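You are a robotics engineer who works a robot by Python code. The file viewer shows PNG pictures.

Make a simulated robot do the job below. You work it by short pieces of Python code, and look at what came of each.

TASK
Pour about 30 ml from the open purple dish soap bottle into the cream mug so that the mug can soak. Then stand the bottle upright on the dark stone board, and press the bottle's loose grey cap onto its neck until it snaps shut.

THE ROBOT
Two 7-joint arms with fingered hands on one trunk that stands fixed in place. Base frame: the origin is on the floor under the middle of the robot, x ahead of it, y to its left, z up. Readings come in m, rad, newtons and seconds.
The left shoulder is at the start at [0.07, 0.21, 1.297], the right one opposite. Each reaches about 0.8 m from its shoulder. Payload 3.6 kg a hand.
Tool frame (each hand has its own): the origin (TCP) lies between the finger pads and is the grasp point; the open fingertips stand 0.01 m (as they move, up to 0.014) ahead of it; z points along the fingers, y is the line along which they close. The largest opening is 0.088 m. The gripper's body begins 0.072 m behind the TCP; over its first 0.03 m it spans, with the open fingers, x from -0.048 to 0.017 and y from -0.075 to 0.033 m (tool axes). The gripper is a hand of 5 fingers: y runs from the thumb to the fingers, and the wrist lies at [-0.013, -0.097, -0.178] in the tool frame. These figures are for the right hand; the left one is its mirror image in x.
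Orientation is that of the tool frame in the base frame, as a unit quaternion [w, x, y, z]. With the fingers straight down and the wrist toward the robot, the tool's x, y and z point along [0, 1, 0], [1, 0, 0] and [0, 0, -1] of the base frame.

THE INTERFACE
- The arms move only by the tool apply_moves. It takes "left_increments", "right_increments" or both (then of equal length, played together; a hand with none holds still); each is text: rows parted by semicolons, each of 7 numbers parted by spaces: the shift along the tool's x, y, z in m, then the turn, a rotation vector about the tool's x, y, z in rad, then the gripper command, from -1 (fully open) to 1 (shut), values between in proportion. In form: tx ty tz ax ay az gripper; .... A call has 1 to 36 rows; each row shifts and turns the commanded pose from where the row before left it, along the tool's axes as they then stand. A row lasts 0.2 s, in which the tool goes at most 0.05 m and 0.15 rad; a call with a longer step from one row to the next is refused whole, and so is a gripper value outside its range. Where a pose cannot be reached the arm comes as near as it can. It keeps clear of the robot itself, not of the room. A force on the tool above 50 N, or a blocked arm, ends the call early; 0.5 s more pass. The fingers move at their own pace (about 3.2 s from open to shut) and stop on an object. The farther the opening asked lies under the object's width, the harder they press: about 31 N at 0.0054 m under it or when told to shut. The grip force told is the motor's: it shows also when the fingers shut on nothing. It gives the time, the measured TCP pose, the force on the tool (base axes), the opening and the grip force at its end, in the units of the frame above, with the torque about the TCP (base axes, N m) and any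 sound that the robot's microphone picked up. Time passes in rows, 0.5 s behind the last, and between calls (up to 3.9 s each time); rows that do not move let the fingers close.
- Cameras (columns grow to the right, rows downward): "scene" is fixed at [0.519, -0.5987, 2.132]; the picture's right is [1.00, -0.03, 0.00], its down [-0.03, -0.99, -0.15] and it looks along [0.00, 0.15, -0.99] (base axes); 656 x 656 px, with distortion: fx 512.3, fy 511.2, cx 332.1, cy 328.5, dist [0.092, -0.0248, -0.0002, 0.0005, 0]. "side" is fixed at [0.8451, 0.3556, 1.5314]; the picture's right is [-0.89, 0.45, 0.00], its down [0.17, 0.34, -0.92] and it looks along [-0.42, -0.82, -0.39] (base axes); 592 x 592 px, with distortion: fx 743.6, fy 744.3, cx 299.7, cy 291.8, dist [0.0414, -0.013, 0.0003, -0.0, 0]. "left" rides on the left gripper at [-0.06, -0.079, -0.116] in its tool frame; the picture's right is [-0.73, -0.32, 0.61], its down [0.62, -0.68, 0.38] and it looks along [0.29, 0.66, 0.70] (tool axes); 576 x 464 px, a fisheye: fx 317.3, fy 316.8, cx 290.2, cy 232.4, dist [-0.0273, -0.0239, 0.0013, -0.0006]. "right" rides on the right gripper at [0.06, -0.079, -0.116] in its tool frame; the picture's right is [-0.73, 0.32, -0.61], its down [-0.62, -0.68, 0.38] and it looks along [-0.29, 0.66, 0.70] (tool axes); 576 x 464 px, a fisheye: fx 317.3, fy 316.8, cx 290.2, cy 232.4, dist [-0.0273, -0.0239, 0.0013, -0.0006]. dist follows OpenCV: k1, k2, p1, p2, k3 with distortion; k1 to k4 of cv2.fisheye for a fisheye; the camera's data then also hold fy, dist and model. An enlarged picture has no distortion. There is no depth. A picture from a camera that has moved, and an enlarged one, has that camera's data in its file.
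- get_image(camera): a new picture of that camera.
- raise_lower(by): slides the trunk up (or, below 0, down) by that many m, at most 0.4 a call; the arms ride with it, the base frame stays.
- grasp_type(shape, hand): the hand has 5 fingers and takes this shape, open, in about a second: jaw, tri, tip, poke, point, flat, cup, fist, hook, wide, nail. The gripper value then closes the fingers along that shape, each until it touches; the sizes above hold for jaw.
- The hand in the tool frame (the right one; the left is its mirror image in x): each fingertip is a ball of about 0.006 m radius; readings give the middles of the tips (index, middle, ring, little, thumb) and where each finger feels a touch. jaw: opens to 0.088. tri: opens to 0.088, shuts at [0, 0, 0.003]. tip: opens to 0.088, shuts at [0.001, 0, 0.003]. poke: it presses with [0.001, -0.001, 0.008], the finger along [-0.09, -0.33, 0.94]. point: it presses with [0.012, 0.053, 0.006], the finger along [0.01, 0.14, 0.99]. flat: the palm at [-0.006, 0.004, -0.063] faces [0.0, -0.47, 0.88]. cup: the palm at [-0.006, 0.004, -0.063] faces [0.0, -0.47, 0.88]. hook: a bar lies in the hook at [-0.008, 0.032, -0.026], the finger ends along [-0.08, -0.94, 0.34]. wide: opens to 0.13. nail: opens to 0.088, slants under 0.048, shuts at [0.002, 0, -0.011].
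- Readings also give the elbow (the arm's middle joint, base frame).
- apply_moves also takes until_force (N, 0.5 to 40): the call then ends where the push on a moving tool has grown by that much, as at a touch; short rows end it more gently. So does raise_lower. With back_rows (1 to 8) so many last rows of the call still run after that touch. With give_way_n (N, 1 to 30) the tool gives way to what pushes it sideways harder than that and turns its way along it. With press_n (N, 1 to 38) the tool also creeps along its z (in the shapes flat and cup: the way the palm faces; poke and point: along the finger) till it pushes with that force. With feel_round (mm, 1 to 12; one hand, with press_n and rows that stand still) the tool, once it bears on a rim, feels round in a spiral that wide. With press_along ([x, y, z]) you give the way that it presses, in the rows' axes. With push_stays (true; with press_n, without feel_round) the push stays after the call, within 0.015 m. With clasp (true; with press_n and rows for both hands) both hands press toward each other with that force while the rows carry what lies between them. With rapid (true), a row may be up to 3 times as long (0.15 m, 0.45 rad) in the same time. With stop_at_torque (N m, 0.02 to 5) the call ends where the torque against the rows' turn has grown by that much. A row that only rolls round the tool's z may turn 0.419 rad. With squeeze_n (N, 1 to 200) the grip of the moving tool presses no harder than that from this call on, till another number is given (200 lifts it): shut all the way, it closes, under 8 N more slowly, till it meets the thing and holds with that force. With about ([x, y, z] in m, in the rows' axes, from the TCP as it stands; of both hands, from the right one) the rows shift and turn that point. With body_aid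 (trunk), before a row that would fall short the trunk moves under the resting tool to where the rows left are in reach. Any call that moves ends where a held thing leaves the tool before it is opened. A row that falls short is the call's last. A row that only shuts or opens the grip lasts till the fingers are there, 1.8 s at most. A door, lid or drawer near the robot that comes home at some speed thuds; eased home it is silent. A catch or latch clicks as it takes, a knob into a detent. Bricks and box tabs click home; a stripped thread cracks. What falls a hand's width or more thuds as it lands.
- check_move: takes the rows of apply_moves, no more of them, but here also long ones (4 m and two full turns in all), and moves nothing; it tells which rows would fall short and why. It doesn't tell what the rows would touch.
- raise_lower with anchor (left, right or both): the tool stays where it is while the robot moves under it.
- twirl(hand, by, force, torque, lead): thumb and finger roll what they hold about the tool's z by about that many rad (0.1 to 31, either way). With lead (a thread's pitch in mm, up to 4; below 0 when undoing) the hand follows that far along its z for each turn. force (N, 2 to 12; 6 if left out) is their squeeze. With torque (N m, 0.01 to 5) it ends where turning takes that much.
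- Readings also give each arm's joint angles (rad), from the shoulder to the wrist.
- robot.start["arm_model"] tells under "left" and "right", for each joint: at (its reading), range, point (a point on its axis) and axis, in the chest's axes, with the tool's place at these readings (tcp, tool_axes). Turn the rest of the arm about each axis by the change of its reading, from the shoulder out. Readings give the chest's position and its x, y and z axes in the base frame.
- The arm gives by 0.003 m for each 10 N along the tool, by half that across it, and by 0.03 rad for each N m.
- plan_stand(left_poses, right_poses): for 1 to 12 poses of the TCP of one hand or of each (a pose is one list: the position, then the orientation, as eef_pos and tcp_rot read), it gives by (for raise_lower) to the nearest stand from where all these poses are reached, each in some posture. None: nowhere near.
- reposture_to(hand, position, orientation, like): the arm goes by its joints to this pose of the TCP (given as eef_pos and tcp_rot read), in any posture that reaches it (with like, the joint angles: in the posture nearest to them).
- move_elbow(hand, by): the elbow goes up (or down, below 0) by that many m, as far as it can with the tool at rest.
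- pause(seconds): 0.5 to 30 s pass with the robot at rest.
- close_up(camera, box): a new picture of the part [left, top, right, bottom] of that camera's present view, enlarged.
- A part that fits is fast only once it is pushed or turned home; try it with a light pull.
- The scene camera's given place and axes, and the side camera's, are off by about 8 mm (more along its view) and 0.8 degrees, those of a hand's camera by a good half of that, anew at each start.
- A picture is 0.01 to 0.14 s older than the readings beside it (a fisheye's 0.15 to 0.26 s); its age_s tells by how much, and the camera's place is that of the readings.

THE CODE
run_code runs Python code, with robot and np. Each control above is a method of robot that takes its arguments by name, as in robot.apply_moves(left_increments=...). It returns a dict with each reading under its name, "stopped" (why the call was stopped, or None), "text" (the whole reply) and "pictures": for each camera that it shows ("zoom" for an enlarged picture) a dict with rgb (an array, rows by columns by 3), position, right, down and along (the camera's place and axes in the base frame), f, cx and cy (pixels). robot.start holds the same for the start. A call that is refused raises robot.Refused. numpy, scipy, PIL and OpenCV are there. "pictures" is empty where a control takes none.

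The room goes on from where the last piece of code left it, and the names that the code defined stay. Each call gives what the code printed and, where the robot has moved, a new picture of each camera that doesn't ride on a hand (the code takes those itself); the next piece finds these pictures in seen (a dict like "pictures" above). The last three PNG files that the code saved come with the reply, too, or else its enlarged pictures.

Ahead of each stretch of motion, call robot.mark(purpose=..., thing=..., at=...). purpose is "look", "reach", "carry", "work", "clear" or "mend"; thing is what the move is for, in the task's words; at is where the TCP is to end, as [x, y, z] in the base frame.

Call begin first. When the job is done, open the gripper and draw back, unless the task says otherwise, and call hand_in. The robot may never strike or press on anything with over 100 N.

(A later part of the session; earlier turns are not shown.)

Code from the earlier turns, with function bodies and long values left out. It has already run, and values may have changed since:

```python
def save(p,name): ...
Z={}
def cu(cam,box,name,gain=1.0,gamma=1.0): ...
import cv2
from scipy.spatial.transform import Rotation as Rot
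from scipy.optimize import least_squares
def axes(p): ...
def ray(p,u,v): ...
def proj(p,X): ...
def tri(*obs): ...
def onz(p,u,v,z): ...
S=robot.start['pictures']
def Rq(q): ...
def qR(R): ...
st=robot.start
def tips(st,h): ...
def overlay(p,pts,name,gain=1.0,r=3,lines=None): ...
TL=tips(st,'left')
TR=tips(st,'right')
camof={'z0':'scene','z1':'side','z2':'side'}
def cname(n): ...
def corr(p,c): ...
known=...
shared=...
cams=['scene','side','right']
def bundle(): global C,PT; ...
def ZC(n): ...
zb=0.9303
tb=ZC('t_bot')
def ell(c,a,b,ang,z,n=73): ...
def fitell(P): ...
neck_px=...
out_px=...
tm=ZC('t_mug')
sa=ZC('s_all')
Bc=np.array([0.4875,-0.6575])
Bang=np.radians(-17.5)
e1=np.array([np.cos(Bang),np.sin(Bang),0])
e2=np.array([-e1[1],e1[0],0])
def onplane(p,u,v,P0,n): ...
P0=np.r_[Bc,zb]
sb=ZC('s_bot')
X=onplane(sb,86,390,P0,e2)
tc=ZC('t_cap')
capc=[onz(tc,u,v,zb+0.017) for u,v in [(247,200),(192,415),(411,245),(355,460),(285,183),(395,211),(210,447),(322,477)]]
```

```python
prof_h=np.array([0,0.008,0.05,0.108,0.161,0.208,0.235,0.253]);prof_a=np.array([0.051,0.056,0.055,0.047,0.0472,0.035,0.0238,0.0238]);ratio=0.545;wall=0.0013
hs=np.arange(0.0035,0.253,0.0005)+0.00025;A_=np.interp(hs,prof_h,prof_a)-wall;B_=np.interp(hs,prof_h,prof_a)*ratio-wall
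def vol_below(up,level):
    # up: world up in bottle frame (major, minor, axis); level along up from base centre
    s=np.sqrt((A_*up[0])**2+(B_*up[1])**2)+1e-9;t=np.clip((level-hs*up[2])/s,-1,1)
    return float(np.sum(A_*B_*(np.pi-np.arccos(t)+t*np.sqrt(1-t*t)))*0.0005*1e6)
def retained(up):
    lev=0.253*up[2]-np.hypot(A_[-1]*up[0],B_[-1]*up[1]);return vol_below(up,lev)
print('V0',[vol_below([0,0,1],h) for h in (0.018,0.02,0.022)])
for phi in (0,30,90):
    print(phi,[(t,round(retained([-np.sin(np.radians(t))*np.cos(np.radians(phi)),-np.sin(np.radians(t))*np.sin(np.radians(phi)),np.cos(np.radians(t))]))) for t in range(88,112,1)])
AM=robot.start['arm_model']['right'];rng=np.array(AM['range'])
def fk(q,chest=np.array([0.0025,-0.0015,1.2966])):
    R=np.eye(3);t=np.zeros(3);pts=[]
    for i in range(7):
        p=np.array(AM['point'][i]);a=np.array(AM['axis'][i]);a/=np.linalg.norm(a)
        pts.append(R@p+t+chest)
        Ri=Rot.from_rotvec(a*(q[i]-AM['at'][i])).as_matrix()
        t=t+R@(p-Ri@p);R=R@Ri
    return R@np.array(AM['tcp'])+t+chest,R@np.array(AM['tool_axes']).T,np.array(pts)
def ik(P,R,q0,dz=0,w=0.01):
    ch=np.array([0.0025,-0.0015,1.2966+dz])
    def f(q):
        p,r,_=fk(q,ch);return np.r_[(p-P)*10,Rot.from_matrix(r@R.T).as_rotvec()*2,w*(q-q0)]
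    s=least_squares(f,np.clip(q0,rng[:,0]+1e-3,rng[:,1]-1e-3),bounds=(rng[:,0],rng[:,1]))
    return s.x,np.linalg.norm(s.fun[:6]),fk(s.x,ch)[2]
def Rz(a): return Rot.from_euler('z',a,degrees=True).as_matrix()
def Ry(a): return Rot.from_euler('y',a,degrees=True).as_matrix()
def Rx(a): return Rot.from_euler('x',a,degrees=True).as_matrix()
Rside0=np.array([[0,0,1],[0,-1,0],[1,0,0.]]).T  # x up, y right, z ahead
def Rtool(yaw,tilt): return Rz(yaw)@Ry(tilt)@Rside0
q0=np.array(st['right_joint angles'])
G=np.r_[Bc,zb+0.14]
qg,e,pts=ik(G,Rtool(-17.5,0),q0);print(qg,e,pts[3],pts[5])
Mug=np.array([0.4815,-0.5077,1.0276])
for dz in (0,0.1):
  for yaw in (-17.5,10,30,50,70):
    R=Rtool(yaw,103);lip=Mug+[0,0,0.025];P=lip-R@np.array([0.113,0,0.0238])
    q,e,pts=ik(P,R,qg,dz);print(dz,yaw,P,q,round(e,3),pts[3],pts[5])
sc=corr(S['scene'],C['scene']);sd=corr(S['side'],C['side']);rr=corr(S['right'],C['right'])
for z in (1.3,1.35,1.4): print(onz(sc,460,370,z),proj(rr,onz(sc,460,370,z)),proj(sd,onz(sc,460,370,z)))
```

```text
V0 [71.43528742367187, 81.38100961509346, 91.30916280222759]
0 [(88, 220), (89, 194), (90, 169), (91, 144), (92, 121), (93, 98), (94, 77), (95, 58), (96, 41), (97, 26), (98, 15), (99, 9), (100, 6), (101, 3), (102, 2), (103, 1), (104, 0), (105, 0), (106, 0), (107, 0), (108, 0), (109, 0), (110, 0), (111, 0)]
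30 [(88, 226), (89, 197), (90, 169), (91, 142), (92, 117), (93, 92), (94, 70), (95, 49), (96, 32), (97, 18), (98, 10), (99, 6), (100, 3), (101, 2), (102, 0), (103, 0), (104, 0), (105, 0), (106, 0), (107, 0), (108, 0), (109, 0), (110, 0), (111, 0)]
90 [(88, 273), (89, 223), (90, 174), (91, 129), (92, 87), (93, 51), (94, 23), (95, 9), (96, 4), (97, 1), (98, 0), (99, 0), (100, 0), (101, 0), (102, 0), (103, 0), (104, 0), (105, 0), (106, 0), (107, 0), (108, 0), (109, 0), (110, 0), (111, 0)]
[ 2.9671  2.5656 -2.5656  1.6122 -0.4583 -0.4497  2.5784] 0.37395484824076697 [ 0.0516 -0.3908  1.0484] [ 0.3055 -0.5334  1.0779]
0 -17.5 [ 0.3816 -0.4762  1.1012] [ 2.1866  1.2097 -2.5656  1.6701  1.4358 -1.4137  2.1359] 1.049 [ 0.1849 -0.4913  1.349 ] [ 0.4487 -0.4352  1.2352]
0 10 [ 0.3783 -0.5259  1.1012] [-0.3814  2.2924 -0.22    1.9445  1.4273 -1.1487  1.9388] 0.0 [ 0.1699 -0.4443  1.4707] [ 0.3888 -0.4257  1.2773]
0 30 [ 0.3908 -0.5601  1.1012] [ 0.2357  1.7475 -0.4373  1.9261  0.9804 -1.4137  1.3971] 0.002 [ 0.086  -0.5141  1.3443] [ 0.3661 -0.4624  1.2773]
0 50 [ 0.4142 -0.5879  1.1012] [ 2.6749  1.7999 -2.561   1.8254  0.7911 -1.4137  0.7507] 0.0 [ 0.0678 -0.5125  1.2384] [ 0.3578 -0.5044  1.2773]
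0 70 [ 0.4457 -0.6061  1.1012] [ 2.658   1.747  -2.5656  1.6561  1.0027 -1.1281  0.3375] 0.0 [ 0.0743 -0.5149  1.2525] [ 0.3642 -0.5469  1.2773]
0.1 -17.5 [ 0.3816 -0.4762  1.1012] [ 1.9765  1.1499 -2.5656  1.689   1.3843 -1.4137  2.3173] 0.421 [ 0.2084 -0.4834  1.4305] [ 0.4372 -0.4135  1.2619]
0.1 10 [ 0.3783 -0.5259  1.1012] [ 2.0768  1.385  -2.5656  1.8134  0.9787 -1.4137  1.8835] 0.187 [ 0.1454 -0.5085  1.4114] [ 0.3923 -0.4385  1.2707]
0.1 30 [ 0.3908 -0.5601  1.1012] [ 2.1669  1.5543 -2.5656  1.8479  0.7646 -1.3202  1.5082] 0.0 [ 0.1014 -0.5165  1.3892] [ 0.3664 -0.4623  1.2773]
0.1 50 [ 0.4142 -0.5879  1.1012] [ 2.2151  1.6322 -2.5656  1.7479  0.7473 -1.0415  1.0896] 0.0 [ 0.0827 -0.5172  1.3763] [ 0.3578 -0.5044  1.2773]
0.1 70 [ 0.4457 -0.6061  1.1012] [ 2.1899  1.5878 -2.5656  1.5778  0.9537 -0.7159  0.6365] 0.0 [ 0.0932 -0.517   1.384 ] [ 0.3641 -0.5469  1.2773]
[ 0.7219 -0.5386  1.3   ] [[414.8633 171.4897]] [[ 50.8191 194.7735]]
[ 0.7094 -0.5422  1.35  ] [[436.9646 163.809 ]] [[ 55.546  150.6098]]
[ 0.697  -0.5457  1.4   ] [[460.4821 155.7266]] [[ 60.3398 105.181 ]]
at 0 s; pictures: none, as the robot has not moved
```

```python
from scipy.spatial.transform import Slerp
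def slerp(R0,R1,s): return Rot.from_rotvec(s*Rot.from_matrix(R1@R0.T).as_rotvec()).as_matrix()@R0
def follow(poses,q,dz=0,pr=4):
    for i,(P,R) in enumerate(poses):
        q,e,pts=ik(P,R,q,dz,w=0.05)
        if i%pr==pr-1 or i==len(poses)-1: print(i,P,np.round(q,2),round(e,3),'elb',np.round(pts[3],2),'wr',np.round(pts[5],2))
    return q
def line(P0,R0,P1,R1,n): return [(P0+(P1-P0)*s,slerp(R0,R1,s)) for s in np.linspace(0,1,n+1)[1:]]
Pn=np.array(st['right_eef_pos']);Rn=Rq(st['right_tcp_rot'])
Rg=Rtool(-17.5,0)
q1=follow(line(Pn,Rn,G-0.09*e1,Rg,16)+line(G-0.09*e1,Rg,G,Rg,3),q0)
for yaw in (10,30,50):
    print(yaw);R=Rtool(yaw,95.5);lip=Mug+[0,0,0.03];P=lip-R@np.array([0.113,0,0.0238])
    follow(line(G+[0,0,.03],Rg,P,R,16),q1)
def rows_from(P,R,poses,grips):
    out=[]
    if np.isscalar(grips): grips=[grips]*len(poses)
    for (P1,R1),g in zip(poses,grips):
        t=R.T@(P1-P);a=Rot.from_matrix(R.T@R1).as_rotvec()
        out.append(' '.join(f'{x:.6f}' for x in np.r_[t,a])+f' {g:.3f}');P,R=P1,R1
    return '; '.join(out)
for yaw in (10,30,50):
    R=Rtool(yaw,96);lip=Mug+[0,0,0.03];P=lip-R@np.array([0.113,0,0.0238])
    print(yaw,robot.check_move(right_increments=rows_from(Pn,Rn,[(G-0.09*e1,Rg),(G,Rg),(G+[0,0,0.03],Rg),(P,R)],-1))['text'])
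```

```text
3 [ 0.3104 -0.4104  1.3077] [ 1.35  2.39 -0.88  2.43  1.8  -0.82  0.72] 0.001 elb [-0.13 -0.44  1.36] wr [ 0.15 -0.42  1.44]
7 [ 0.3408 -0.4838  1.2286] [ 1.8   2.43 -1.65  2.45  0.88 -0.57  1.39] 0.002 elb [-0.14 -0.43  1.25] wr [ 0.15 -0.45  1.3 ]
11 [ 0.3712 -0.5571  1.1495] [ 2.36  2.57 -2.27  2.23 -0.   -0.53  2.05] 0.003 elb [-0.09 -0.4   1.11] wr [ 0.19 -0.47  1.17]
15 [ 0.4017 -0.6304  1.0703] [ 2.66  2.57 -2.57  1.85 -0.68 -0.63  2.95] 0.124 elb [-0.02 -0.39  1.07] wr [ 0.25 -0.49  1.07]
18 [ 0.4875 -0.6575  1.0703] [ 2.97  2.57 -2.57  1.61 -0.46 -0.45  2.58] 0.374 elb [ 0.05 -0.39  1.05] wr [ 0.31 -0.53  1.08]
10
3 [ 0.4589 -0.6248  1.0983] [ 2.97  2.53 -2.57  1.88 -0.12 -0.92  1.99] 0.006 elb [ 0.05 -0.4   1.05] wr [ 0.31 -0.49  1.15]
7 [ 0.4302 -0.5922  1.0962] [ 2.86  2.33 -2.56  2.02  0.17 -1.33  1.75] 0.0 elb [ 0.04 -0.44  1.1 ] wr [ 0.31 -0.47  1.21]
11 [ 0.4016 -0.5595  1.0942] [ 1.77  1.76 -1.9   2.06  0.69 -1.41  2.02] 0.011 elb [ 0.04 -0.52  1.28] wr [ 0.33 -0.46  1.25]
15 [ 0.373  -0.5268  1.0921] [-0.05  1.9  -0.28  2.03  1.12 -1.41  1.93] 0.002 elb [ 0.1  -0.5   1.39] wr [ 0.36 -0.43  1.27]
30
3 [ 0.4621 -0.6338  1.0983] [ 2.9   2.46 -2.57  1.82 -0.08 -0.79  2.01] 0.0 elb [ 0.04 -0.42  1.07] wr [ 0.31 -0.51  1.14]
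7 [ 0.4368 -0.6101  1.0962] [ 2.65  2.2  -2.48  1.94  0.29 -1.05  1.73] 0.0 elb [ 0.01 -0.47  1.14] wr [ 0.3  -0.51  1.2 ]
11 [ 0.4114 -0.5865  1.0942] [ 2.52  2.01 -2.39  1.98  0.57 -1.31  1.43] 0.0 elb [ 0.02 -0.5   1.19] wr [ 0.31 -0.5   1.25]
15 [ 0.3861 -0.5628  1.0921] [ 1.65  1.73 -1.73  1.96  0.88 -1.41  1.33] 0.011 elb [ 0.05 -0.52  1.29] wr [ 0.34 -0.48  1.27]
50
3 [ 0.4683 -0.6412  1.0983] [ 2.87  2.41 -2.57  1.76 -0.06 -0.64  2.  ] 0.001 elb [ 0.03 -0.43  1.08] wr [ 0.3  -0.53  1.13]
7 [ 0.4491 -0.6248  1.0962] [ 2.47  2.09 -2.42  1.83  0.38 -0.75  1.69] 0.001 elb [ 0.   -0.49  1.18] wr [ 0.29 -0.54  1.19]
11 [ 0.4299 -0.6085  1.0942] [ 2.25  1.93 -2.23  1.84  0.75 -0.94  1.2 ] 0.0 elb [ 0.01 -0.51  1.23] wr [ 0.3  -0.54  1.24]
15 [ 0.4107 -0.5921  1.0921] [ 2.18  1.78 -2.16  1.81  0.93 -1.21  0.81] 0.0 elb [ 0.05 -0.52  1.26] wr [ 0.34 -0.53  1.27]
10 right hand would fall short: row 1, 2, 3, 4 (row 1: joint 2, 3 at its end (1 is at the shoulder); short by 0.019 m and 0.105 rad; another posture of the arm reaches the last pose; with body_aid the robot looks for a place from which the rows are in reach)
right fingertips at the last pose, as now bent (base frame): [[0.385, -0.573, 1.09], [0.371, -0.577, 1.09], [0.358, -0.579, 1.094], [0.346, -0.579, 1.112], [0.363, -0.477, 1.091]]
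30 right hand would fall short: row 1, 2, 3, 4 (row 1: joint 2, 3 at its end (1 is at the shoulder); short by 0.019 m and 0.105 rad; another posture of the arm reaches the last pose; with body_aid the robot looks for a place from which the rows are in reach)
right fingertips at the last pose, as now bent (base frame): [[0.413, -0.602, 1.09], [0.402, -0.61, 1.09], [0.39, -0.617, 1.094], [0.379, -0.621, 1.112], [0.359, -0.519, 1.091]]
50 right hand would fall short: row 1, 2, 3, 4 (row 1: joint 2, 3 at its end (1 is at the shoulder); short by 0.019 m and 0.105 rad; another posture of the arm reaches the last pose; with body_aid the robot looks for a place from which the rows are in reach)
right fingertips at the last pose, as now bent (base frame): [[0.45, -0.619, 1.089], [0.441, -0.63, 1.09], [0.433, -0.641, 1.094], [0.424, -0.648, 1.112], [0.371, -0.559, 1.091]]
at 0 s; pictures: scene, side
```

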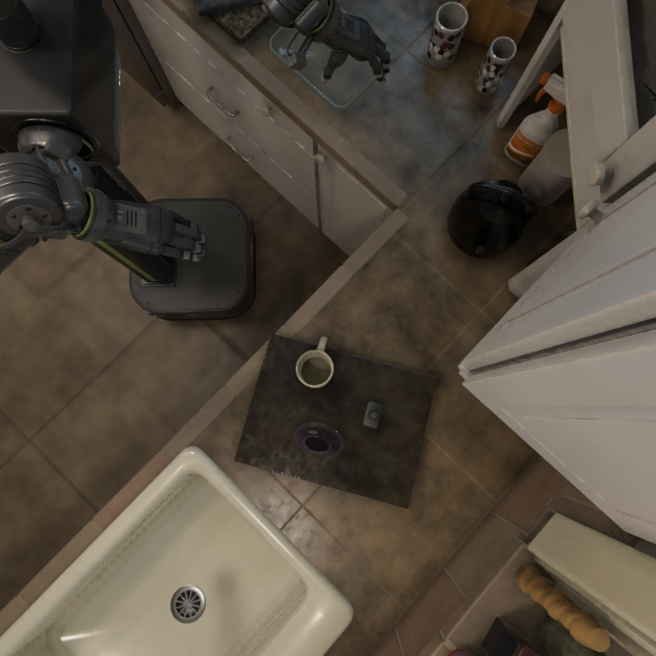

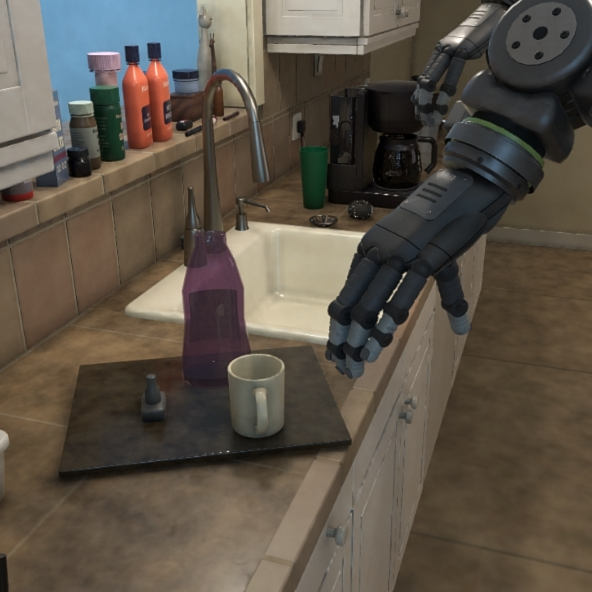

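```python
G=np.r_[Bc,zb+0.145]
Ppre=G-0.10*e1+[0,0,0.01]
sols=[]
rs=np.random.RandomState(0)
for k in range(60):
    qq=rng[:,0]+rs.rand(7)*(rng[:,1]-rng[:,0])
    q,e,pts=ik(Ppre,Rg,qq,0,w=0.002)
    if e<1e-3 and q[1]<1.5: sols.append((pts[3][2],q,pts[3]))
for z,q,el in sorted(sols,key=lambda s:s[0]): print(np.round(q,2),np.round(el,3))
def pourpose(yaw,tilt,phi,lip,hg=0.145):
    R=Rtool(yaw,tilt)@Rx(-phi)
    # lowest rim point in tool frame
    d=R.T@[0,0,-1.];a,b=0.0238,0.013
    h=np.hypot(a*d[2],b*d[1])
    l=np.array([0.253-hg,b*b*d[1]/h,a*a*d[2]/h])
    return lip-R@l,R
print(pourpose(30,95,20,Mug+[0,0,0.022]))
```

```text
[ 0.07  0.02  1.02  1.9   0.18 -0.39  1.35] [ 0.107 -0.24   0.993]
[ 0.12 -0.01  1.06  1.9  -2.86  0.4  -1.94] [ 0.121 -0.232  0.994]
[ 0.12 -0.01  1.06  1.9  -2.86  0.4  -1.94] [ 0.121 -0.232  0.994]
[-0.07  0.11  0.9   1.9  -0.15 -0.38  1.83] [ 0.068 -0.268  0.994]
[ 0.15 -0.03  1.09  1.9   0.33 -0.41  1.13] [ 0.129 -0.228  0.995]
[ 0.15 -0.03  1.09  1.9  -2.81  0.41 -2.03] [ 0.13  -0.227  0.995]
[-0.09  0.13  0.87  1.9  -0.21 -0.39  1.92] [ 0.061 -0.273  0.996]
[-0.11  0.14  0.86  1.9  -0.24 -0.39  1.97] [ 0.057 -0.276  0.997]
[-0.13  0.16  0.85  1.9   2.86  0.4  -1.11] [ 0.052 -0.281  0.998]
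[-0.13  0.16  0.85  1.9   2.86  0.4  -1.11] [ 0.052 -0.281  0.998]
[ 0.22 -0.06  1.15  1.9  -2.7   0.44 -2.2 ] [ 0.148 -0.218  0.999]
[ 0.23 -0.07  1.16  1.9   0.45 -0.44  0.92] [ 0.151 -0.217  1.   ]
[ 0.27 -0.08  1.19  1.9   0.51 -0.47  0.83] [ 0.162 -0.212  1.003]
[-0.19  0.22  0.8   1.9  -0.4  -0.43  2.23] [ 0.036 -0.296  1.003]
[-0.27  0.3   0.73  1.9   2.59  0.49 -0.66] [ 0.014 -0.32   1.015]
[-0.3   0.33  0.71  1.9   2.56  0.51 -0.59] [ 0.008 -0.328  1.019]
[-0.32  0.36  0.69  1.9   2.53  0.53 -0.52] [ 0.002 -0.336  1.024]
[-0.37  0.42  0.65  1.9   2.48  0.57 -0.41] [-0.007 -0.35   1.034]
[ 0.53 -0.15  1.44  1.9   0.7  -0.63  0.37] [ 0.23  -0.192  1.034]
[-0.43  0.49  0.6   1.9  -0.7  -0.63  2.86] [-0.017 -0.369  1.048]
[-0.46  0.53  0.58  1.9   2.42  0.67 -0.21] [-0.022 -0.38   1.057]
[ 0.72 -0.16  1.61  1.9  -2.39  0.76 -3.  ] [ 0.272 -0.19   1.065]
[-0.5   0.58  0.56  1.9  -0.74 -0.71  3.  ] [-0.027 -0.392  1.068]
[-0.5   0.58  0.56  1.9  -0.74 -0.71  3.  ] [-0.027 -0.392  1.068]
[-0.51  0.59  0.55  1.9   2.4   0.72 -0.13] [-0.028 -0.394  1.07 ]
[ 0.78 -0.16  1.66  1.9   0.75 -0.8   0.09] [ 0.284 -0.191  1.076]
[-0.62  0.74  0.49  1.9   2.39  0.84  0.06] [-0.034 -0.427  1.105]
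[-0.67  0.81  0.46  1.9  -0.75 -0.89 -3.  ] [-0.034 -0.441  1.122]
[-0.67  0.81  0.46  1.9  -0.75 -0.89 -3.  ] [-0.034 -0.441  1.122]
[-0.67  0.81  0.46  1.9  -0.75 -0.89 -3.  ] [-0.034 -0.441  1.122]
[-0.75  0.92  0.43  1.9   2.41  0.98  0.26] [-0.03  -0.462  1.151]
[-0.81  1.    0.41  1.9  -0.71 -1.04 -2.81] [-0.024 -0.474  1.17 ]
[-0.85  1.05  0.41  1.9  -0.7  -1.08 -2.75] [-0.019 -0.482  1.184]
[-0.99  1.19  0.41  1.9  -0.65 -1.18 -2.62] [-0.002 -0.499  1.218]
[-1.07  1.25  0.44  1.9  -0.62 -1.22 -2.55] [ 0.008 -0.505  1.234]
[ 1.62  0.29  2.41  1.9   0.45 -1.41 -0.83] [ 0.359 -0.317  1.29 ]
[ 1.62  0.29  2.41  1.9   0.45 -1.41 -0.83] [ 0.359 -0.317  1.29 ]
(array([ 0.3872, -0.5556,  1.0817]), array([[ 0.8627,  0.4957,  0.1001],
       [ 0.4981, -0.7989, -0.3371],
       [-0.0872,  0.3407, -0.9361]]))
at 0 s; pictures: none, as the robot has not moved
```

```python
qA,e,_=ik(Ppre,Rg,np.array([-0.19,0.22,0.8,1.9,-0.4,-0.43,2.23]))
for s in np.linspace(0,1,11):
    p,R,pts=fk(q0+(qA-q0)*s);print(round(s,1),p,'z',np.round(R[:,2],2),'elb',np.round(pts[3],2),'wr',np.round(pts[5],2))
def Rdown(yawy): return Rz(yawy)@np.array([[0,1,0],[1,0,0],[0,0,-1.]]).T
for dz in (0,0.1):
    qa,_,_=ik(G,Rg,qA,dz)
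    for yaw,phi in ((20,20),(35,20),(50,20),(50,10)):
        P,R=pourpose(yaw,96,phi,Mug+[0,0,0.022]);print('dz',dz,yaw,phi)
        follow(line(G+[0,0,.03],Rg,P,R,16),qa,dz,pr=16)
    print('cap')
    qc=follow(line(Ppre,Rg,np.array([0.607,-0.61,0.945]),Rdown(-17),16),qa,dz,pr=16)
    for b in (-17,5,30):
        follow(line(np.array([0.607,-0.61,0.945]),Rdown(-17),np.r_[Bc,1.21],Rdown(b-90),16),qc,dz,pr=16)
```

```text
0.0 [ 0.2776 -0.3353  1.3866] z [ 0. -0. -1.] elb [-0.05 -0.46  1.43] wr [ 0.18 -0.35  1.56]
0.1 [ 0.345  -0.3376  1.3977] z [ 0.19  0.07 -0.98] elb [ 0.   -0.49  1.4 ] wr [ 0.22 -0.36  1.55]
0.2 [ 0.4056 -0.3386  1.4112] z [ 0.39  0.19 -0.9 ] elb [ 0.05 -0.51  1.37] wr [ 0.25 -0.37  1.53]
0.3 [ 0.4565 -0.3471  1.4237] z [ 0.56  0.32 -0.76] elb [ 0.09 -0.52  1.32] wr [ 0.28 -0.39  1.51]
0.4 [ 0.4962 -0.37    1.4292] z [ 0.71  0.42 -0.57] elb [ 0.12 -0.51  1.27] wr [ 0.3  -0.41  1.47]
0.5 [ 0.5234 -0.4093  1.4202] z [ 0.82  0.44 -0.35] elb [ 0.13 -0.5   1.21] wr [ 0.32 -0.43  1.42]
0.6 [ 0.5357 -0.4617  1.3905] z [ 0.91  0.38 -0.15] elb [ 0.13 -0.48  1.15] wr [ 0.33 -0.45  1.37]
0.7 [ 0.5303 -0.5189  1.3376] z [ 0.97  0.24 -0.01] elb [ 0.12 -0.44  1.1 ] wr [ 0.34 -0.47  1.3 ]
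0.8 [ 0.5046 -0.5711  1.2642] z [1.   0.05 0.06] elb [ 0.1  -0.4   1.06] wr [ 0.32 -0.49  1.23]
0.9 [ 0.4579 -0.6092  1.1772] z [ 0.99 -0.14  0.06] elb [ 0.07 -0.35  1.02] wr [ 0.3  -0.49  1.15]
1.0 [ 0.3921 -0.6274  1.0853] z [ 0.95 -0.3  -0.  ] elb [ 0.04 -0.3   1.  ] wr [ 0.25 -0.48  1.07]
dz 0 20 20
15 [ 0.3809 -0.5384  1.0836] [ 0.4  -0.05  0.75  2.18 -0.67 -1.41  0.05] 0.001 elb [ 0.21 -0.21  1.02] wr [ 0.33 -0.4   1.22]
dz 0 35 20
15 [ 0.3923 -0.5634  1.0836] [-0.72  1.17  0.65  2.14  0.29 -1.41  1.26] 0.001 elb [ 0.02 -0.5   1.21] wr [ 0.31 -0.44  1.22]
dz 0 50 20
15 [ 0.4097 -0.5846  1.0836] [-0.99  1.19  0.9   2.03  0.43 -1.02  1.08] 0.0 elb [ 0.   -0.5   1.23] wr [ 0.29 -0.49  1.22]
dz 0 50 10
15 [ 0.4118 -0.5862  1.0843] [-0.97  1.28  0.93  1.94  0.69 -1.12  0.95] 0.0 elb [ 0.03 -0.51  1.25] wr [ 0.32 -0.5   1.24]
cap
15 [ 0.607 -0.61   0.945] [ 1.1   0.76 -0.9   0.22  1.46 -0.69 -0.47] 0.07 elb [ 0.29 -0.41  1.21] wr [ 0.5  -0.59  1.12]
15 [ 0.4875 -0.6575  1.21  ] [ 2.22  0.99 -2.57  0.86  1.48 -1.41  1.59] 0.243 elb [ 0.23 -0.46  1.39] wr [ 0.5  -0.57  1.38]
15 [ 0.4875 -0.6575  1.21  ] [ 2.35  1.16 -2.45  1.12  1.26 -1.41  1.36] 0.002 elb [ 0.18 -0.48  1.38] wr [ 0.47 -0.56  1.39]
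15 [ 0.4875 -0.6575  1.21  ] [ 1.67  1.38 -1.39  1.23  1.   -1.41  0.85] 0.007 elb [ 0.15 -0.51  1.31] wr [ 0.43 -0.58  1.39]
dz 0.1 20 20
15 [ 0.3809 -0.5384  1.0836] [-0.07  0.27  0.46  2.03 -0.47 -1.41  0.71] 0.002 elb [ 0.08 -0.3   1.1 ] wr [ 0.33 -0.4   1.22]
dz 0.1 35 20
15 [ 0.3923 -0.5634  1.0836] [-0.45  0.89  0.32  1.99 -0.01 -1.27  1.17] 0.0 elb [ 0.01 -0.45  1.22] wr [ 0.31 -0.44  1.22]
dz 0.1 50 20
15 [ 0.4097 -0.5846  1.0836] [-0.78  1.18  0.43  1.89  0.14 -0.88  1.31] 0.0 elb [ 0.01 -0.5   1.3 ] wr [ 0.29 -0.49  1.22]
dz 0.1 50 10
15 [ 0.4118 -0.5862  1.0843] [-0.86  1.33  0.5   1.82  0.46 -0.9   1.22] 0.0 elb [ 0.04 -0.51  1.34] wr [ 0.32 -0.5   1.24]
cap
15 [ 0.607 -0.61   0.945] [ 1.02  0.71 -1.79  0.19 -0.63  0.38  2.51] 0.377 elb [ 0.28 -0.39  1.26] wr [ 0.48 -0.56  1.13]
15 [ 0.4875 -0.6575  1.21  ] [ 1.47  1.03 -2.57  0.03 -0.13  0.98  3.  ] 2.207 elb [ 0.24 -0.46  1.36] wr [ 0.38 -0.72  1.36]
15 [ 0.4875 -0.6575  1.21  ] [ 1.56  0.97 -2.57  0.03 -0.33  1.07  3.  ] 1.544 elb [ 0.26 -0.45  1.37] wr [ 0.41 -0.7   1.39]
15 [ 0.4875 -0.6575  1.21  ] [ 1.6   0.91 -2.57  0.03 -0.46  1.12  3.  ] 0.857 elb [ 0.27 -0.44  1.38] wr [ 0.44 -0.68  1.4 ]
at 0 s; pictures: none, as the robot has not moved
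```

```python
handpts=np.array([[x,y,z] for x in (-0.048,-0.014,0.02) for y in (-0.062,-0.04,0.04,0.065) for z in (0.012,-0.03,-0.07,-0.1)]+[[0.06,-0.079,-0.116],[0,0,-0.063]])
def clear_bottle(P,R,c=Bc,ang=Bang,pts=handpts):
    W=P+pts@R.T
    surf=np.vstack([ell(c,a,a*ratio,ang,zb+h,25) for h,a in zip(np.linspace(0,0.253,26),np.interp(np.linspace(0,0.253,26),prof_h,prof_a))])
    return np.min(np.linalg.norm(W[:,None]-surf[None],axis=2))
for back,up,lat in ((0.13,0.03,0),(0.15,0.03,0),(0.15,0.06,0.02),(0.17,0.05,0.02),(0.16,0.04,0.03)):
    Pp=G-back*e1+[0,0,up]+lat*e2
    qA,e,_=ik(Pp,Rg,np.array([-0.3,0.3,0.8,2.0,-0.4,-0.5,2.23]))
    cl=[clear_bottle(*fk(q0+(qA-q0)*s)[:2]) for s in np.linspace(0,1,41)]
    ps=np.array([fk(q0+(qA-q0)*s)[0] for s in np.linspace(0,1,41)]);d=(Pp-Pn)/np.linalg.norm(Pp-Pn)
    print(back,up,lat,Pp,np.round(qA,2),min(cl),np.linalg.norm(np.cross(ps-Pn,d),axis=1).max(),fk(qA)[2][3])
```

```text
0.13 0.03 0 [ 0.3635 -0.6184  1.1053] [-0.31  0.23  0.82  2.03 -0.36 -0.5   2.28] 0.005443631211311261 0.23560998896911495 [-0.0003 -0.3017  1.0115]
0.15 0.03 0 [ 0.3444 -0.6124  1.1053] [-0.37  0.2   0.84  2.08 -0.34 -0.49  2.28] 0.010924563793374824 0.23503236719294257 [-0.0187 -0.2935  1.0141]
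0.15 0.06 0.02 [ 0.3505 -0.5933  1.1353] [-0.37  0.22  0.82  2.19 -0.32 -0.62  2.26] 0.03125974640773561 0.22304878999407377 [-0.0182 -0.2987  1.0156]
0.17 0.05 0.02 [ 0.3314 -0.5873  1.1253] [-0.43  0.17  0.84  2.21 -0.32 -0.57  2.27] 0.03901248432248064 0.22606560414846155 [-0.0358 -0.2829  1.0171]
0.16 0.04 0.03 [ 0.3439 -0.5808  1.1153] [-0.38  0.14  0.81  2.19 -0.37 -0.55  2.27] 0.03445711285331666 0.22782369031707853 [-0.0228 -0.2739  1.0104]
at 0 s; pictures: none, as the robot has not moved
```

```python
for Pm,s in (([0.31,-0.50,1.27],0.6),([0.31,-0.52,1.25],0.75),([0.32,-0.53,1.25],0.85)):
  Pm=np.array(Pm);Rm=slerp(Rn,Rg,s)
  for seed in ([-0.2,0.5,0.7,2.3,0.2,-0.7,1.7],[-0.5,0.9,0.7,2.3,0.2,-0.7,1.7]):
    qm,e,pts=ik(Pm,Rm,np.array(seed))
    ss=np.linspace(0,1,41)
    cl=[clear_bottle(*fk(q0+(qm-q0)*t)[:2]) for t in ss]
    ps=np.array([fk(q0+(qm-q0)*t)[0] for t in ss]);d=(Pm-Pn)/np.linalg.norm(Pm-Pn)
    print(Pm,s,np.round(qm,2),round(e,3),round(min(cl),3),round(np.linalg.norm(np.cross(ps-Pn,d),axis=1).max(),3),pts[3])
    follow(line(Pm,Rm,Ppre,Rg,8)+line(Ppre,Rg,G,Rg,3),qm,pr=8)
```

```text
[ 0.31 -0.5   1.27] 0.6 [-0.64  0.56  1.44  2.5   1.03 -1.07  1.12] 0.0 0.164 0.137 [-0.0729 -0.3983  1.0996]
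7 [ 0.3921 -0.6274  1.0853] [ 0.11 -0.01  1.05  1.9   0.25 -0.4   1.24] 0.0 elb [ 0.12 -0.23  0.99] wr [ 0.25 -0.48  1.07]
10 [ 0.4875 -0.6575  1.0753] [ 0.37  0.1   1.    1.53  0.12 -0.26  1.19] 0.0 elb [ 0.2  -0.26  1.02] wr [ 0.35 -0.51  1.06]
[ 0.31 -0.5   1.27] 0.6 [-0.87  0.58  1.49  2.5   1.02 -0.89  1.25] 0.0 0.16 0.153 [-0.1122 -0.4032  1.141 ]
7 [ 0.3921 -0.6274  1.0853] [ 0.05  0.03  1.    1.9   0.12 -0.38  1.43] 0.0 elb [ 0.1  -0.24  0.99] wr [ 0.25 -0.48  1.07]
10 [ 0.4875 -0.6575  1.0753] [ 0.34  0.12  0.96  1.53 -0.02 -0.25  1.38] 0.0 elb [ 0.19 -0.27  1.02] wr [ 0.35 -0.51  1.06]
[ 0.31 -0.52  1.25] 0.75 [-0.79  0.46  1.28  2.51  0.61 -0.77  1.63] 0.063 0.133 0.175 [-0.1107 -0.3723  1.1077]
7 [ 0.3921 -0.6274  1.0853] [-0.03  0.09  0.93  1.9  -0.06 -0.38  1.7 ] 0.0 elb [ 0.08 -0.26  0.99] wr [ 0.25 -0.48  1.07]
10 [ 0.4875 -0.6575  1.0753] [ 0.28  0.16  0.89  1.53 -0.21 -0.26  1.66] 0.0 elb [ 0.17 -0.28  1.02] wr [ 0.35 -0.51  1.06]
[ 0.31 -0.52  1.25] 0.75 [-0.95  0.5   1.3   2.51  0.51 -0.7   1.81] 0.063 0.13 0.185 [-0.1324 -0.3825  1.1416]
7 [ 0.3921 -0.6274  1.0853] [-0.09  0.13  0.88  1.9  -0.2  -0.39  1.92] 0.0 elb [ 0.06 -0.27  1.  ] wr [ 0.25 -0.48  1.07]
10 [ 0.4875 -0.6575  1.0753] [ 0.24  0.2   0.84  1.53 -0.36 -0.28  1.88] 0.001 elb [ 0.16 -0.29  1.01] wr [ 0.35 -0.51  1.06]
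[ 0.32 -0.53  1.25] 0.85 [-0.65  0.45  1.13  2.51  0.3  -0.84  1.89] 0.103 0.119 0.182 [-0.081  -0.3671  1.0794]
7 [ 0.3921 -0.6274  1.0853] [-0.11  0.14  0.86  1.9  -0.24 -0.39  1.96] 0.0 elb [ 0.06 -0.28  1.  ] wr [ 0.25 -0.48  1.07]
10 [ 0.4875 -0.6575  1.0753] [ 0.22  0.21  0.82  1.53 -0.4  -0.29  1.93] 0.001 elb [ 0.16 -0.3   1.01] wr [ 0.35 -0.51  1.06]
[ 0.32 -0.53  1.25] 0.85 [-0.78  0.5   1.14  2.51  0.22 -0.81  2.06] 0.103 0.117 0.19 [-0.1013 -0.3805  1.1061]
7 [ 0.3921 -0.6274  1.0853] [-0.17  0.2   0.81  1.9  -0.37 -0.42  2.17] 0.0 elb [ 0.04 -0.29  1.  ] wr [ 0.25 -0.48  1.07]
10 [ 0.4875 -0.6575  1.0753] [ 0.17  0.26  0.76  1.53 -0.54 -0.32  2.15] 0.001 elb [ 0.14 -0.31  1.01] wr [ 0.35 -0.51  1.06]
at 0 s; pictures: none, as the robot has not moved
```

```python
Pm=np.array([0.345,-0.525,1.235]);Rm=slerp(Rn,Rg,0.6)
qm,e,pts=ik(Pm,Rm,np.array([-0.4,0.6,1.0,2.3,0.6,-0.9,1.4]))
ss=np.linspace(0,1,41)
cl=[clear_bottle(*fk(q0+(qm-q0)*t)[:2]) for t in ss];print(qm,e,min(cl),pts[3])
Ppre=G-0.11*e1+[0,0,0.012]
def bez(pts,s):
    pts=[np.array(p,float) for p in pts]
    while len(pts)>1: pts=[a+(b-a)*s for a,b in zip(pts[:-1],pts[1:])]
    return pts[0]
def ease(n): t=np.linspace(0,1,n+1)[1:]; return 0.35*t+0.65*(3*t*t-2*t**3)
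path=[(bez([Pm,[0.335,-0.60,1.12],Ppre],s),slerp(Rm,Rg,s)) for s in ease(10)]
print([round(clear_bottle(*p),3) for p in path])
assert min(cl)>0.08 and e<0.01
def show(r):
    global last
    last=r
    print('t',r['t'],'stopped',r['stopped']);
    for k in r:
        if k.startswith('right') or k in('chest position',) or 'sound' in k or 'mean' in k: print(' ',k,r[k])
def cur(): return np.array(last['right_eef_pos'],float),Rq(last['right_tcp_rot'])
robot.mark(purpose='reach',thing='purple dish soap bottle',at=[float(x) for x in G])
r=robot.reposture_to(hand='right',position=[float(x) for x in Pm],orientation=qR(Rm),like=[float(x) for x in qm]);show(r)
P,R=cur()
for yaw,phi in ((35,20),(50,20),(50,10),(60,10)):
    Pq,Rp=pourpose(yaw,97,phi,Mug+[0,0,0.022])
    print(yaw,phi,robot.check_move(right_increments=rows_from(P,R,path+[(G,Rg),(G+[0,0,0.03],Rg)]+line(G+[0,0,0.03],Rg,Pq,Rp,8),-1))['text'])
```

```text
[-0.6292  0.5852  1.2547  2.3773  0.902  -0.9187  1.1017] 6.686650362311331e-05 0.11233093100103218 [-0.0638 -0.4028  1.0975]
[np.float64(0.116), np.float64(0.111), np.float64(0.105), np.float64(0.098), np.float64(0.093), np.float64(0.084), np.float64(0.076), np.float64(0.07), np.float64(0.066), np.float64(0.062)]
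t 3.3 stopped None
  right_eef_pos [0.3461, -0.5247, 1.2349]
  right_tcp_rot [0.075, 0.829, 0.267, 0.486]
  right_force [-0.1, -0.3, -0.3]
  right_wrist_torque [-0.01, -0.01, 0.01]
  right_opening 0.088
  right_gripper_force 0.1
  right_shape jaw
  right_fingertips [[0.0049, 0.0493, 0.0013], [-0.0091, 0.0501, 0.0024], [-0.0228, 0.0494, 0.0004], [-0.0361, 0.0474, -0.0157], [0.0005, -0.0491, 0.0006]]
  right_joint angles [1.429, 2.403, -1.583, 2.388, 0.103, -0.4, 2.421]
  right_elbow [-0.1369, -0.4387, 1.3243]
  chest position [0.002, -0.0014, 1.2949]
35 20 right hand would fall short: row 11, 12, 13, 14 (row 11: joint 2, 3, 7 at its end (1 is at the shoulder); short by 0.11 m and 0.0 rad; another posture of the arm reaches the last pose; with body_aid the robot looks for a place from which the rows are in reach)
right fingertips at the last pose, as now bent (base frame): [[0.424, -0.598, 1.1], [0.414, -0.607, 1.101], [0.402, -0.614, 1.105], [0.388, -0.614, 1.121], [0.363, -0.527, 1.068]]
50 20 right hand would fall short: row 11, 12, 13, 14 (row 11: joint 2, 3, 7 at its end (1 is at the shoulder); short by 0.11 m and 0.0 rad; another posture of the arm reaches the last pose; with body_aid the robot looks for a place from which the rows are in reach)
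right fingertips at the last pose, as now bent (base frame): [[0.449, -0.609, 1.1], [0.441, -0.621, 1.101], [0.432, -0.63, 1.105], [0.419, -0.634, 1.121], [0.372, -0.556, 1.068]]
50 10 right hand would fall short: row 11, 12, 13 (row 11: joint 2, 3, 7 at its end (1 is at the shoulder); short by 0.11 m and 0.0 rad; another posture of the arm reaches the last pose; with body_aid the robot looks for a place from which the rows are in reach)
right fingertips at the last pose, as now bent (base frame): [[0.452, -0.613, 1.092], [0.444, -0.624, 1.093], [0.435, -0.634, 1.098], [0.424, -0.64, 1.115], [0.373, -0.555, 1.077]]
60 10 right hand would fall short: row 11, 12, 13 (row 11: joint 2, 3, 7 at its end (1 is at the shoulder); short by 0.11 m and 0.0 rad; another posture of the arm reaches the last pose; with body_aid the robot looks for a place from which the rows are in reach)
right fingertips at the last pose, as now bent (base frame): [[0.471, -0.616, 1.092], [0.465, -0.629, 1.093], [0.458, -0.64, 1.098], [0.448, -0.647, 1.115], [0.383, -0.573, 1.077]]
at 3 s; pictures: scene, side
```

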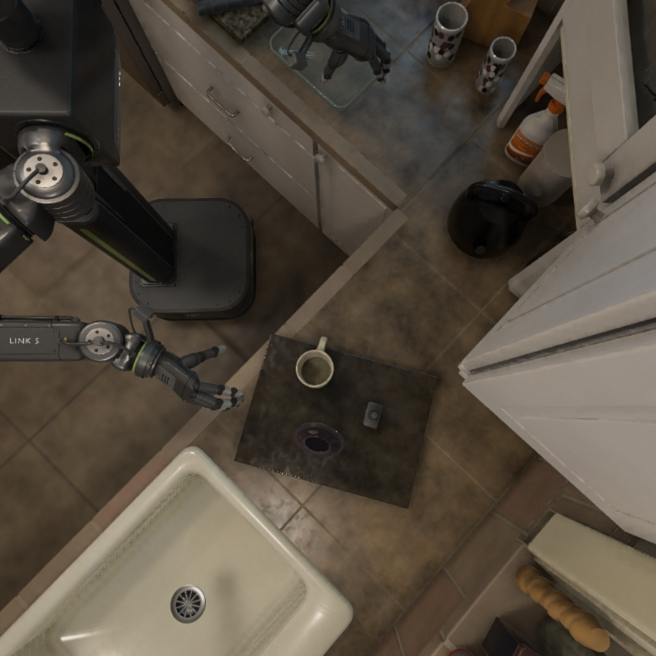

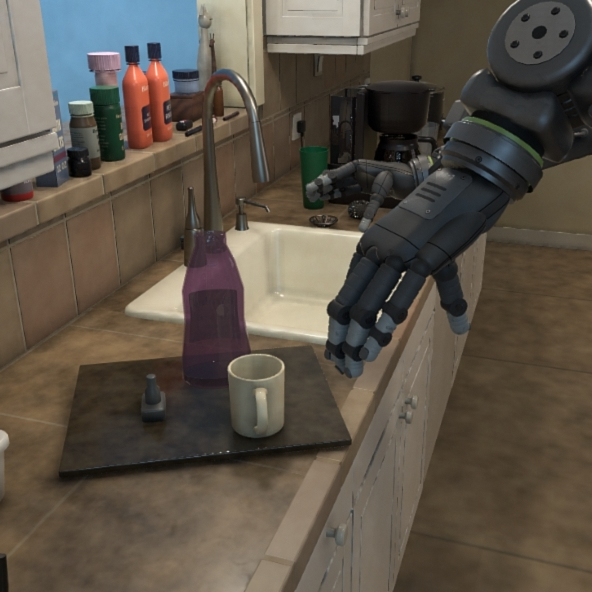

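```python
print(r['text'])
P,R=cur()
print(robot.check_move(right_increments=rows_from(P,R,path+line(Ppre,Rg,G,Rg,4),-1))['text'])
print(robot.plan_stand(right_poses=[list(map(float,G))+qR(Rg)]))
im=robot.get_image(camera='right')['pictures']['right'];Z['r_mid']=im
overlay(corr(im,C['right']),[PT['captop']],'r_mid',1.4,lines=[ell(Mug,0.04,0.04,0,Mug[2]),ell(PT['neck'],0.0238,0.013,Bang,1.183)])
```

```text
t: 3.3
left_eef_pos: [0.5679, -0.031, 1.3007]
left_tcp_rot: [-0.002, 0.707, 0.707, 0.0]
left_force: [0.4, 0.0, -0.3]
left_wrist_torque: [-0.02, -0.01, -0.01]
left_opening: 0.0877
left_gripper_force: 0.0
left_shape: jaw
left_fingertips: [[-0.0051, 0.0488, 0.0021], [0.009, 0.0501, 0.0033], [0.0232, 0.0506, -0.0001], [0.0356, 0.0483, -0.0164], [0.0005, -0.05, 0.0013]]
left_joint angles: [2.147, 0.187, -1.778, 1.395, -1.6, 1.342, -1.923]
left_elbow: [0.3303, 0.2385, 1.4601]
right_eef_pos: [0.3461, -0.5247, 1.2349]
right_tcp_rot: [0.075, 0.829, 0.267, 0.486]
right_force: [-0.1, -0.3, -0.3]
right_wrist_torque: [-0.01, -0.01, 0.01]
right_opening: 0.088
right_gripper_force: 0.1
right_shape: jaw
right_fingertips: [[0.0049, 0.0493, 0.0013], [-0.0091, 0.0501, 0.0024], [-0.0228, 0.0494, 0.0004], [-0.0361, 0.0474, -0.0157], [0.0005, -0.0491, 0.0006]]
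right_joint angles: [1.429, 2.403, -1.583, 2.388, 0.103, -0.4, 2.421]
right_elbow: [-0.1369, -0.4387, 1.3243]
trunk travel left (down, up): [-0.832, 0.108]
chest position: [0.002, -0.0014, 1.2949]
chest axes: [[1.0, 0.0, -0.0014], [0.0, 1.0, 0.0016], [0.0014, -0.0016, 1.0]]
right hand would fall short: row 11, 12, 13, 14 (row 11: joint 2, 3, 7 at its end (1 is at the shoulder); short by 0.027 m and 0.0 rad; another posture of the arm reaches the last pose; with body_aid the robot looks for a place from which the rows are in reach)
right fingertips at the last pose, as now bent (base frame): [[0.474, -0.705, 1.081], [0.475, -0.706, 1.067], [0.472, -0.705, 1.053], [0.457, -0.699, 1.04], [0.503, -0.61, 1.076]]
{'stopped': None, 'text': 'by: 0.0', 'by': 0.0, 'pictures': {}}
at 3 s; pictures: scene, side, r_mid.png
```

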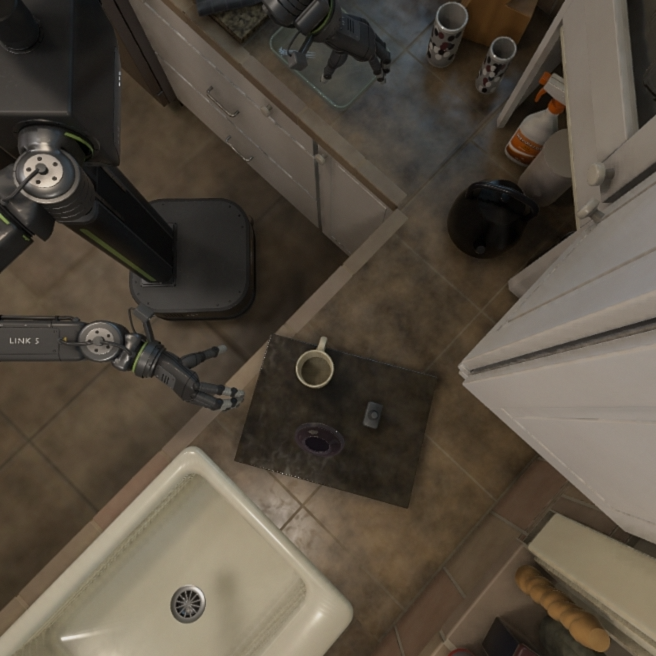

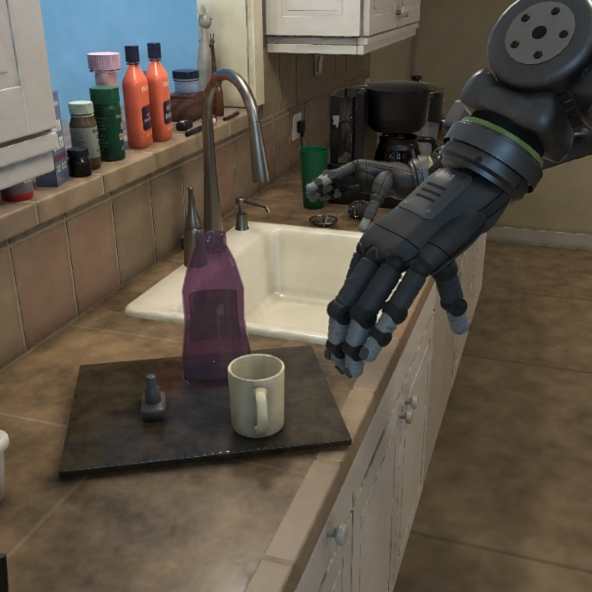

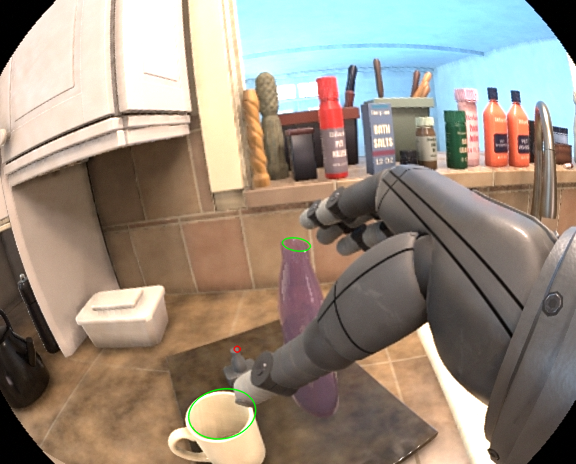

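```python
def pathinfo(qa,qb):
    ss=np.linspace(0,1,41);F=[fk(qa+(qb-qa)*t) for t in ss]
    ps=np.array([f[0] for f in F]);lin=ps[0]+np.outer(ss,ps[-1]-ps[0]);d=(ps[-1]-ps[0]);L=np.linalg.norm(d);d/=L
    tt=np.clip((ps-ps[0])@d,0,L);seg=np.linalg.norm(ps-ps[0]-np.outer(tt,d),axis=1)
    ang=max(Rot.from_matrix(f[1]@slerp(F[0][1],F[-1][1],t).T).magnitude() for f,t in zip(F,ss))
    return dict(dev=round(np.linalg.norm(ps-lin,axis=1).max(),3),seg=round(seg.max(),3),sink=round(min(ps[0,2],ps[-1,2])-ps[:,2].min(),3),ang=round(ang,2),clear=round(min(clear_bottle(f[0],f[1]) for f in F),3)),ps
print(pathinfo(q0,qm)[0])
qn=np.array(last['right_joint angles'])
for back,up,lat in ((0.11,0.012,0),(0.14,0.02,0),(0.17,0.04,0.01),(0.17,0.08,0.03)):
  for seed in ([-0.3,0.3,0.8,2.0,-0.4,-0.5,2.23],[0.1,0.0,1.05,2.0,0.2,-0.5,1.3],[-0.6,0.6,0.6,2.0,-0.7,-0.7,2.8]):
    Pp=G-back*e1+[0,0,up]+lat*e2
    qA,e,pts=ik(Pp,Rg,np.array(seed));inf,ps=pathinfo(qn,qA)
    print(back,up,lat,np.round(qA,2),{k:float(v) for k,v in inf.items()},ps[20],pts[3])
```

```text
{'dev': np.float64(0.19), 'seg': np.float64(0.16), 'sink': np.float64(0.0), 'ang': 0.54, 'clear': np.float64(0.112)}
0.11 0.012 0 [-0.23  0.22  0.79  1.93 -0.42 -0.44  2.28] {'dev': 0.427, 'seg': 0.36, 'sink': 0.0, 'ang': 1.02, 'clear': 0.003} [ 0.5538 -0.2662  1.3741] [ 0.0223 -0.2981  1.0057]
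0.11 0.012 0 [ 0.06 -0.01  1.04  1.93  0.23 -0.4   1.3 ] {'dev': 0.48, 'seg': 0.4, 'sink': 0.0, 'ang': 1.15, 'clear': 0.004} [ 0.5297 -0.252   1.4655] [ 0.1046 -0.2339  0.9918]
0.11 0.012 0 [-0.5   0.51  0.6   1.93 -0.71 -0.67  2.92] {'dev': 0.364, 'seg': 0.313, 'sink': 0.0, 'ang': 0.84, 'clear': 0.004} [ 0.5605 -0.31    1.2959] [-0.0314 -0.3758  1.0581]
0.14 0.02 0 [-0.33  0.2   0.83  2.03 -0.37 -0.46  2.28] {'dev': 0.43, 'seg': 0.363, 'sink': 0.0, 'ang': 1.04, 'clear': 0.013} [ 0.544  -0.2467  1.3593] [-0.0073 -0.2916  1.0103]
0.14 0.02 0 [-0.01 -0.03  1.07  2.03  0.28 -0.44  1.31] {'dev': 0.479, 'seg': 0.401, 'sink': 0.0, 'ang': 1.16, 'clear': 0.015} [ 0.5217 -0.2343  1.4522] [ 0.0802 -0.2262  0.9896]
0.14 0.02 0 [-0.6   0.47  0.66  2.03 -0.69 -0.66  2.92] {'dev': 0.376, 'seg': 0.321, 'sink': 0.0, 'ang': 0.87, 'clear': 0.017} [ 0.5504 -0.2854  1.2855] [-0.0595 -0.3656  1.0649]
0.17 0.04 0.01 [-0.43  0.17  0.85  2.17 -0.32 -0.52  2.28] {'dev': 0.429, 'seg': 0.369, 'sink': 0.0, 'ang': 1.06, 'clear': 0.042} [ 0.5286 -0.2224  1.3446] [-0.0366 -0.2836  1.0176]
0.17 0.04 0.01 [-0.07 -0.08  1.1   2.17  0.3  -0.51  1.33] {'dev': 0.476, 'seg': 0.408, 'sink': 0.0, 'ang': 1.18, 'clear': 0.044} [ 0.506  -0.2112  1.4453] [ 0.0631 -0.2119  0.9891]
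0.17 0.04 0.01 [-0.7   0.43  0.72  2.17 -0.63 -0.7   2.89] {'dev': 0.381, 'seg': 0.331, 'sink': 0.0, 'ang': 0.91, 'clear': 0.045} [ 0.5346 -0.2574  1.2746] [-0.0878 -0.3562  1.0766]
0.17 0.08 0.03 [-0.43  0.21  0.84  2.3  -0.27 -0.68  2.25] {'dev': 0.412, 'seg': 0.37, 'sink': 0.0, 'ang': 1.04, 'clear': 0.067} [ 0.5171 -0.2146  1.3426] [-0.035  -0.2964  1.0207]
0.17 0.08 0.03 [ 0.01 -0.1   1.09  2.3   0.23 -0.67  1.33] {'dev': 0.467, 'seg': 0.418, 'sink': 0.0, 'ang': 1.19, 'clear': 0.076} [ 0.4881 -0.1993  1.4598] [ 0.0869 -0.2067  0.9895]
0.17 0.08 0.03 [-0.73  0.49  0.74  2.3  -0.51 -0.85  2.8 ] {'dev': 0.366, 'seg': 0.33, 'sink': 0.0, 'ang': 0.9, 'clear': 0.068} [ 0.5226 -0.2504  1.275 ] [-0.0875 -0.3727  1.0883]
at 3 s; pictures: none, as the robot has not moved
```

```python
def Rbot(yaw,tilt,phi=0): return Rz(yaw)@Ry(tilt)@Rz(-phi)   # bottle frame: x major, y minor, z axis
def lipB(Rb):
    d=Rb.T@[0,0,-1.];a,b=0.0238,0.013;h=np.hypot(a*d[0],b*d[1])
    if h<1e-6: return np.array([a,0,0.253])
    return np.array([a*a*d[0]/h,b*b*d[1]/h,0.253])
def tool_from_bottle(Pb,Rb,p,hg=0.145,dx=0.003): return Pb+Rb@[dx,0,hg],Rb@Ry(p)@Rside0
P,R=cur()
for p in (8,14,20):
    Gp,Rgp=tool_from_bottle(np.r_[Bc,zb],Rbot(-17.5,0),p)
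    Pp=Gp-0.10*Rgp[:,2]
    pa=[(bez([P,[0.345,-0.60,1.14],Pp],s),slerp(R,Rgp,s)) for s in np.linspace(0,1,7)[1:]]+line(Pp,Rgp,Gp,Rgp,3)
    print(p,'grasp',robot.check_move(right_increments=rows_from(P,R,pa,-1))['text'].split('\n')[0])
    for yaw,phi in ((30,20),(45,15),(60,10)):
        Rb=Rbot(yaw,97,phi);Pq,Rp=tool_from_bottle(Mug+[0,0,0.022]-Rb@lipB(Rb),Rb,p)
        Ps,Rs=tool_from_bottle(np.array([0.40,-0.675,zb]),Rbot(20,0),p)
        seq=pa+line(Gp+[0,0,0.03],Rgp,Pq,Rp,13)+line(Pq,Rp,Ps,Rs,13)
        print('   ',yaw,phi,robot.check_move(right_increments=rows_from(P,R,seq,-1))['text'].split('\n')[0])
```

```text
8 grasp right hand would fall short: row 7, 8, 9 (row 7: joint 2, 3 at its end (1 is at the shoulder); short by 0.008 m and 0.0 rad; another posture of the arm reaches the last pose; with body_aid the robot looks for a place from which the rows are in reach)
    30 20 right hand would fall short: row 7, 8, 9 (row 7: joint 2, 3 at its end (1 is at the shoulder); short by 0.008 m and 0.0 rad; another posture of the arm reaches the last pose; with body_aid the robot looks for a place from which the rows are in reach)
    45 15 right hand would fall short: row 7, 8, 9 (row 7: joint 2, 3 at its end (1 is at the shoulder); short by 0.008 m and 0.0 rad; another posture of the arm reaches the last pose; with body_aid the robot looks for a place from which the rows are in reach)
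    60 10 right hand would fall short: row 7, 8, 9, 10, 11, 12 (row 7: joint 2, 3 at its end (1 is at the shoulder); short by 0.008 m and 0.0 rad; another posture of the arm reaches the last pose; with body_aid the robot looks for a place from which the rows are in reach)
14 grasp right hand would fall short: row 8, 9 (row 8: joint 2, 3 at its end (1 is at the shoulder); short by 0.017 m and 0.0 rad; another posture of the arm reaches the last pose; with body_aid the robot looks for a place from which the rows are in reach)
    30 20 right hand would fall short: row 8, 9 (row 8: joint 2, 3 at its end (1 is at the shoulder); short by 0.017 m and 0.0 rad; another posture of the arm reaches the last pose; with body_aid the robot looks for a place from which the rows are in reach)
    45 15 right hand would fall short: row 8, 9 (row 8: joint 2, 3 at its end (1 is at the shoulder); short by 0.017 m and 0.0 rad; another posture of the arm reaches the last pose; with body_aid the robot looks for a place from which the rows are in reach)
    60 10 right hand would fall short: row 8, 9, 10, 11, 12, 13 (row 8: joint 2, 3 at its end (1 is at the shoulder); short by 0.017 m and 0.0 rad; another posture of the arm reaches the last pose; with body_aid the robot looks for a place from which the rows are in reach)
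20 grasp right hand would fall short: row 8, 9 (row 8: joint 1, 2, 3 at its end (1 is at the shoulder); short by 0.012 m and 0.0 rad; another posture of the arm reaches the last pose; with body_aid the robot looks for a place from which the rows are in reach)
    30 20 right hand would fall short: row 8, 9 (row 8: joint 1, 2, 3 at its end (1 is at the shoulder); short by 0.012 m and 0.0 rad; another posture of the arm reaches the last pose; with body_aid the robot looks for a place from which the rows are in reach)
    45 15 right hand would fall short: row 8, 9 (row 8: joint 1, 2, 3 at its end (1 is at the shoulder); short by 0.012 m and 0.0 rad; another posture of the arm reaches the last pose; with body_aid the robot looks for a place from which the rows are in reach)
    60 10 right hand would fall short: row 8, 9, 10, 11, 12, 13, 14, 15, 16, 17, 18, 19, 20, 21, 22, 23 (row 8: joint 1, 2, 3 at its end (1 is at the shoulder); short by 0.012 m and 0.0 rad; another posture of the arm reaches the last pose; with body_aid the robot looks for a place from which the rows are in reach)
at 3 s; pictures: scene, side
```

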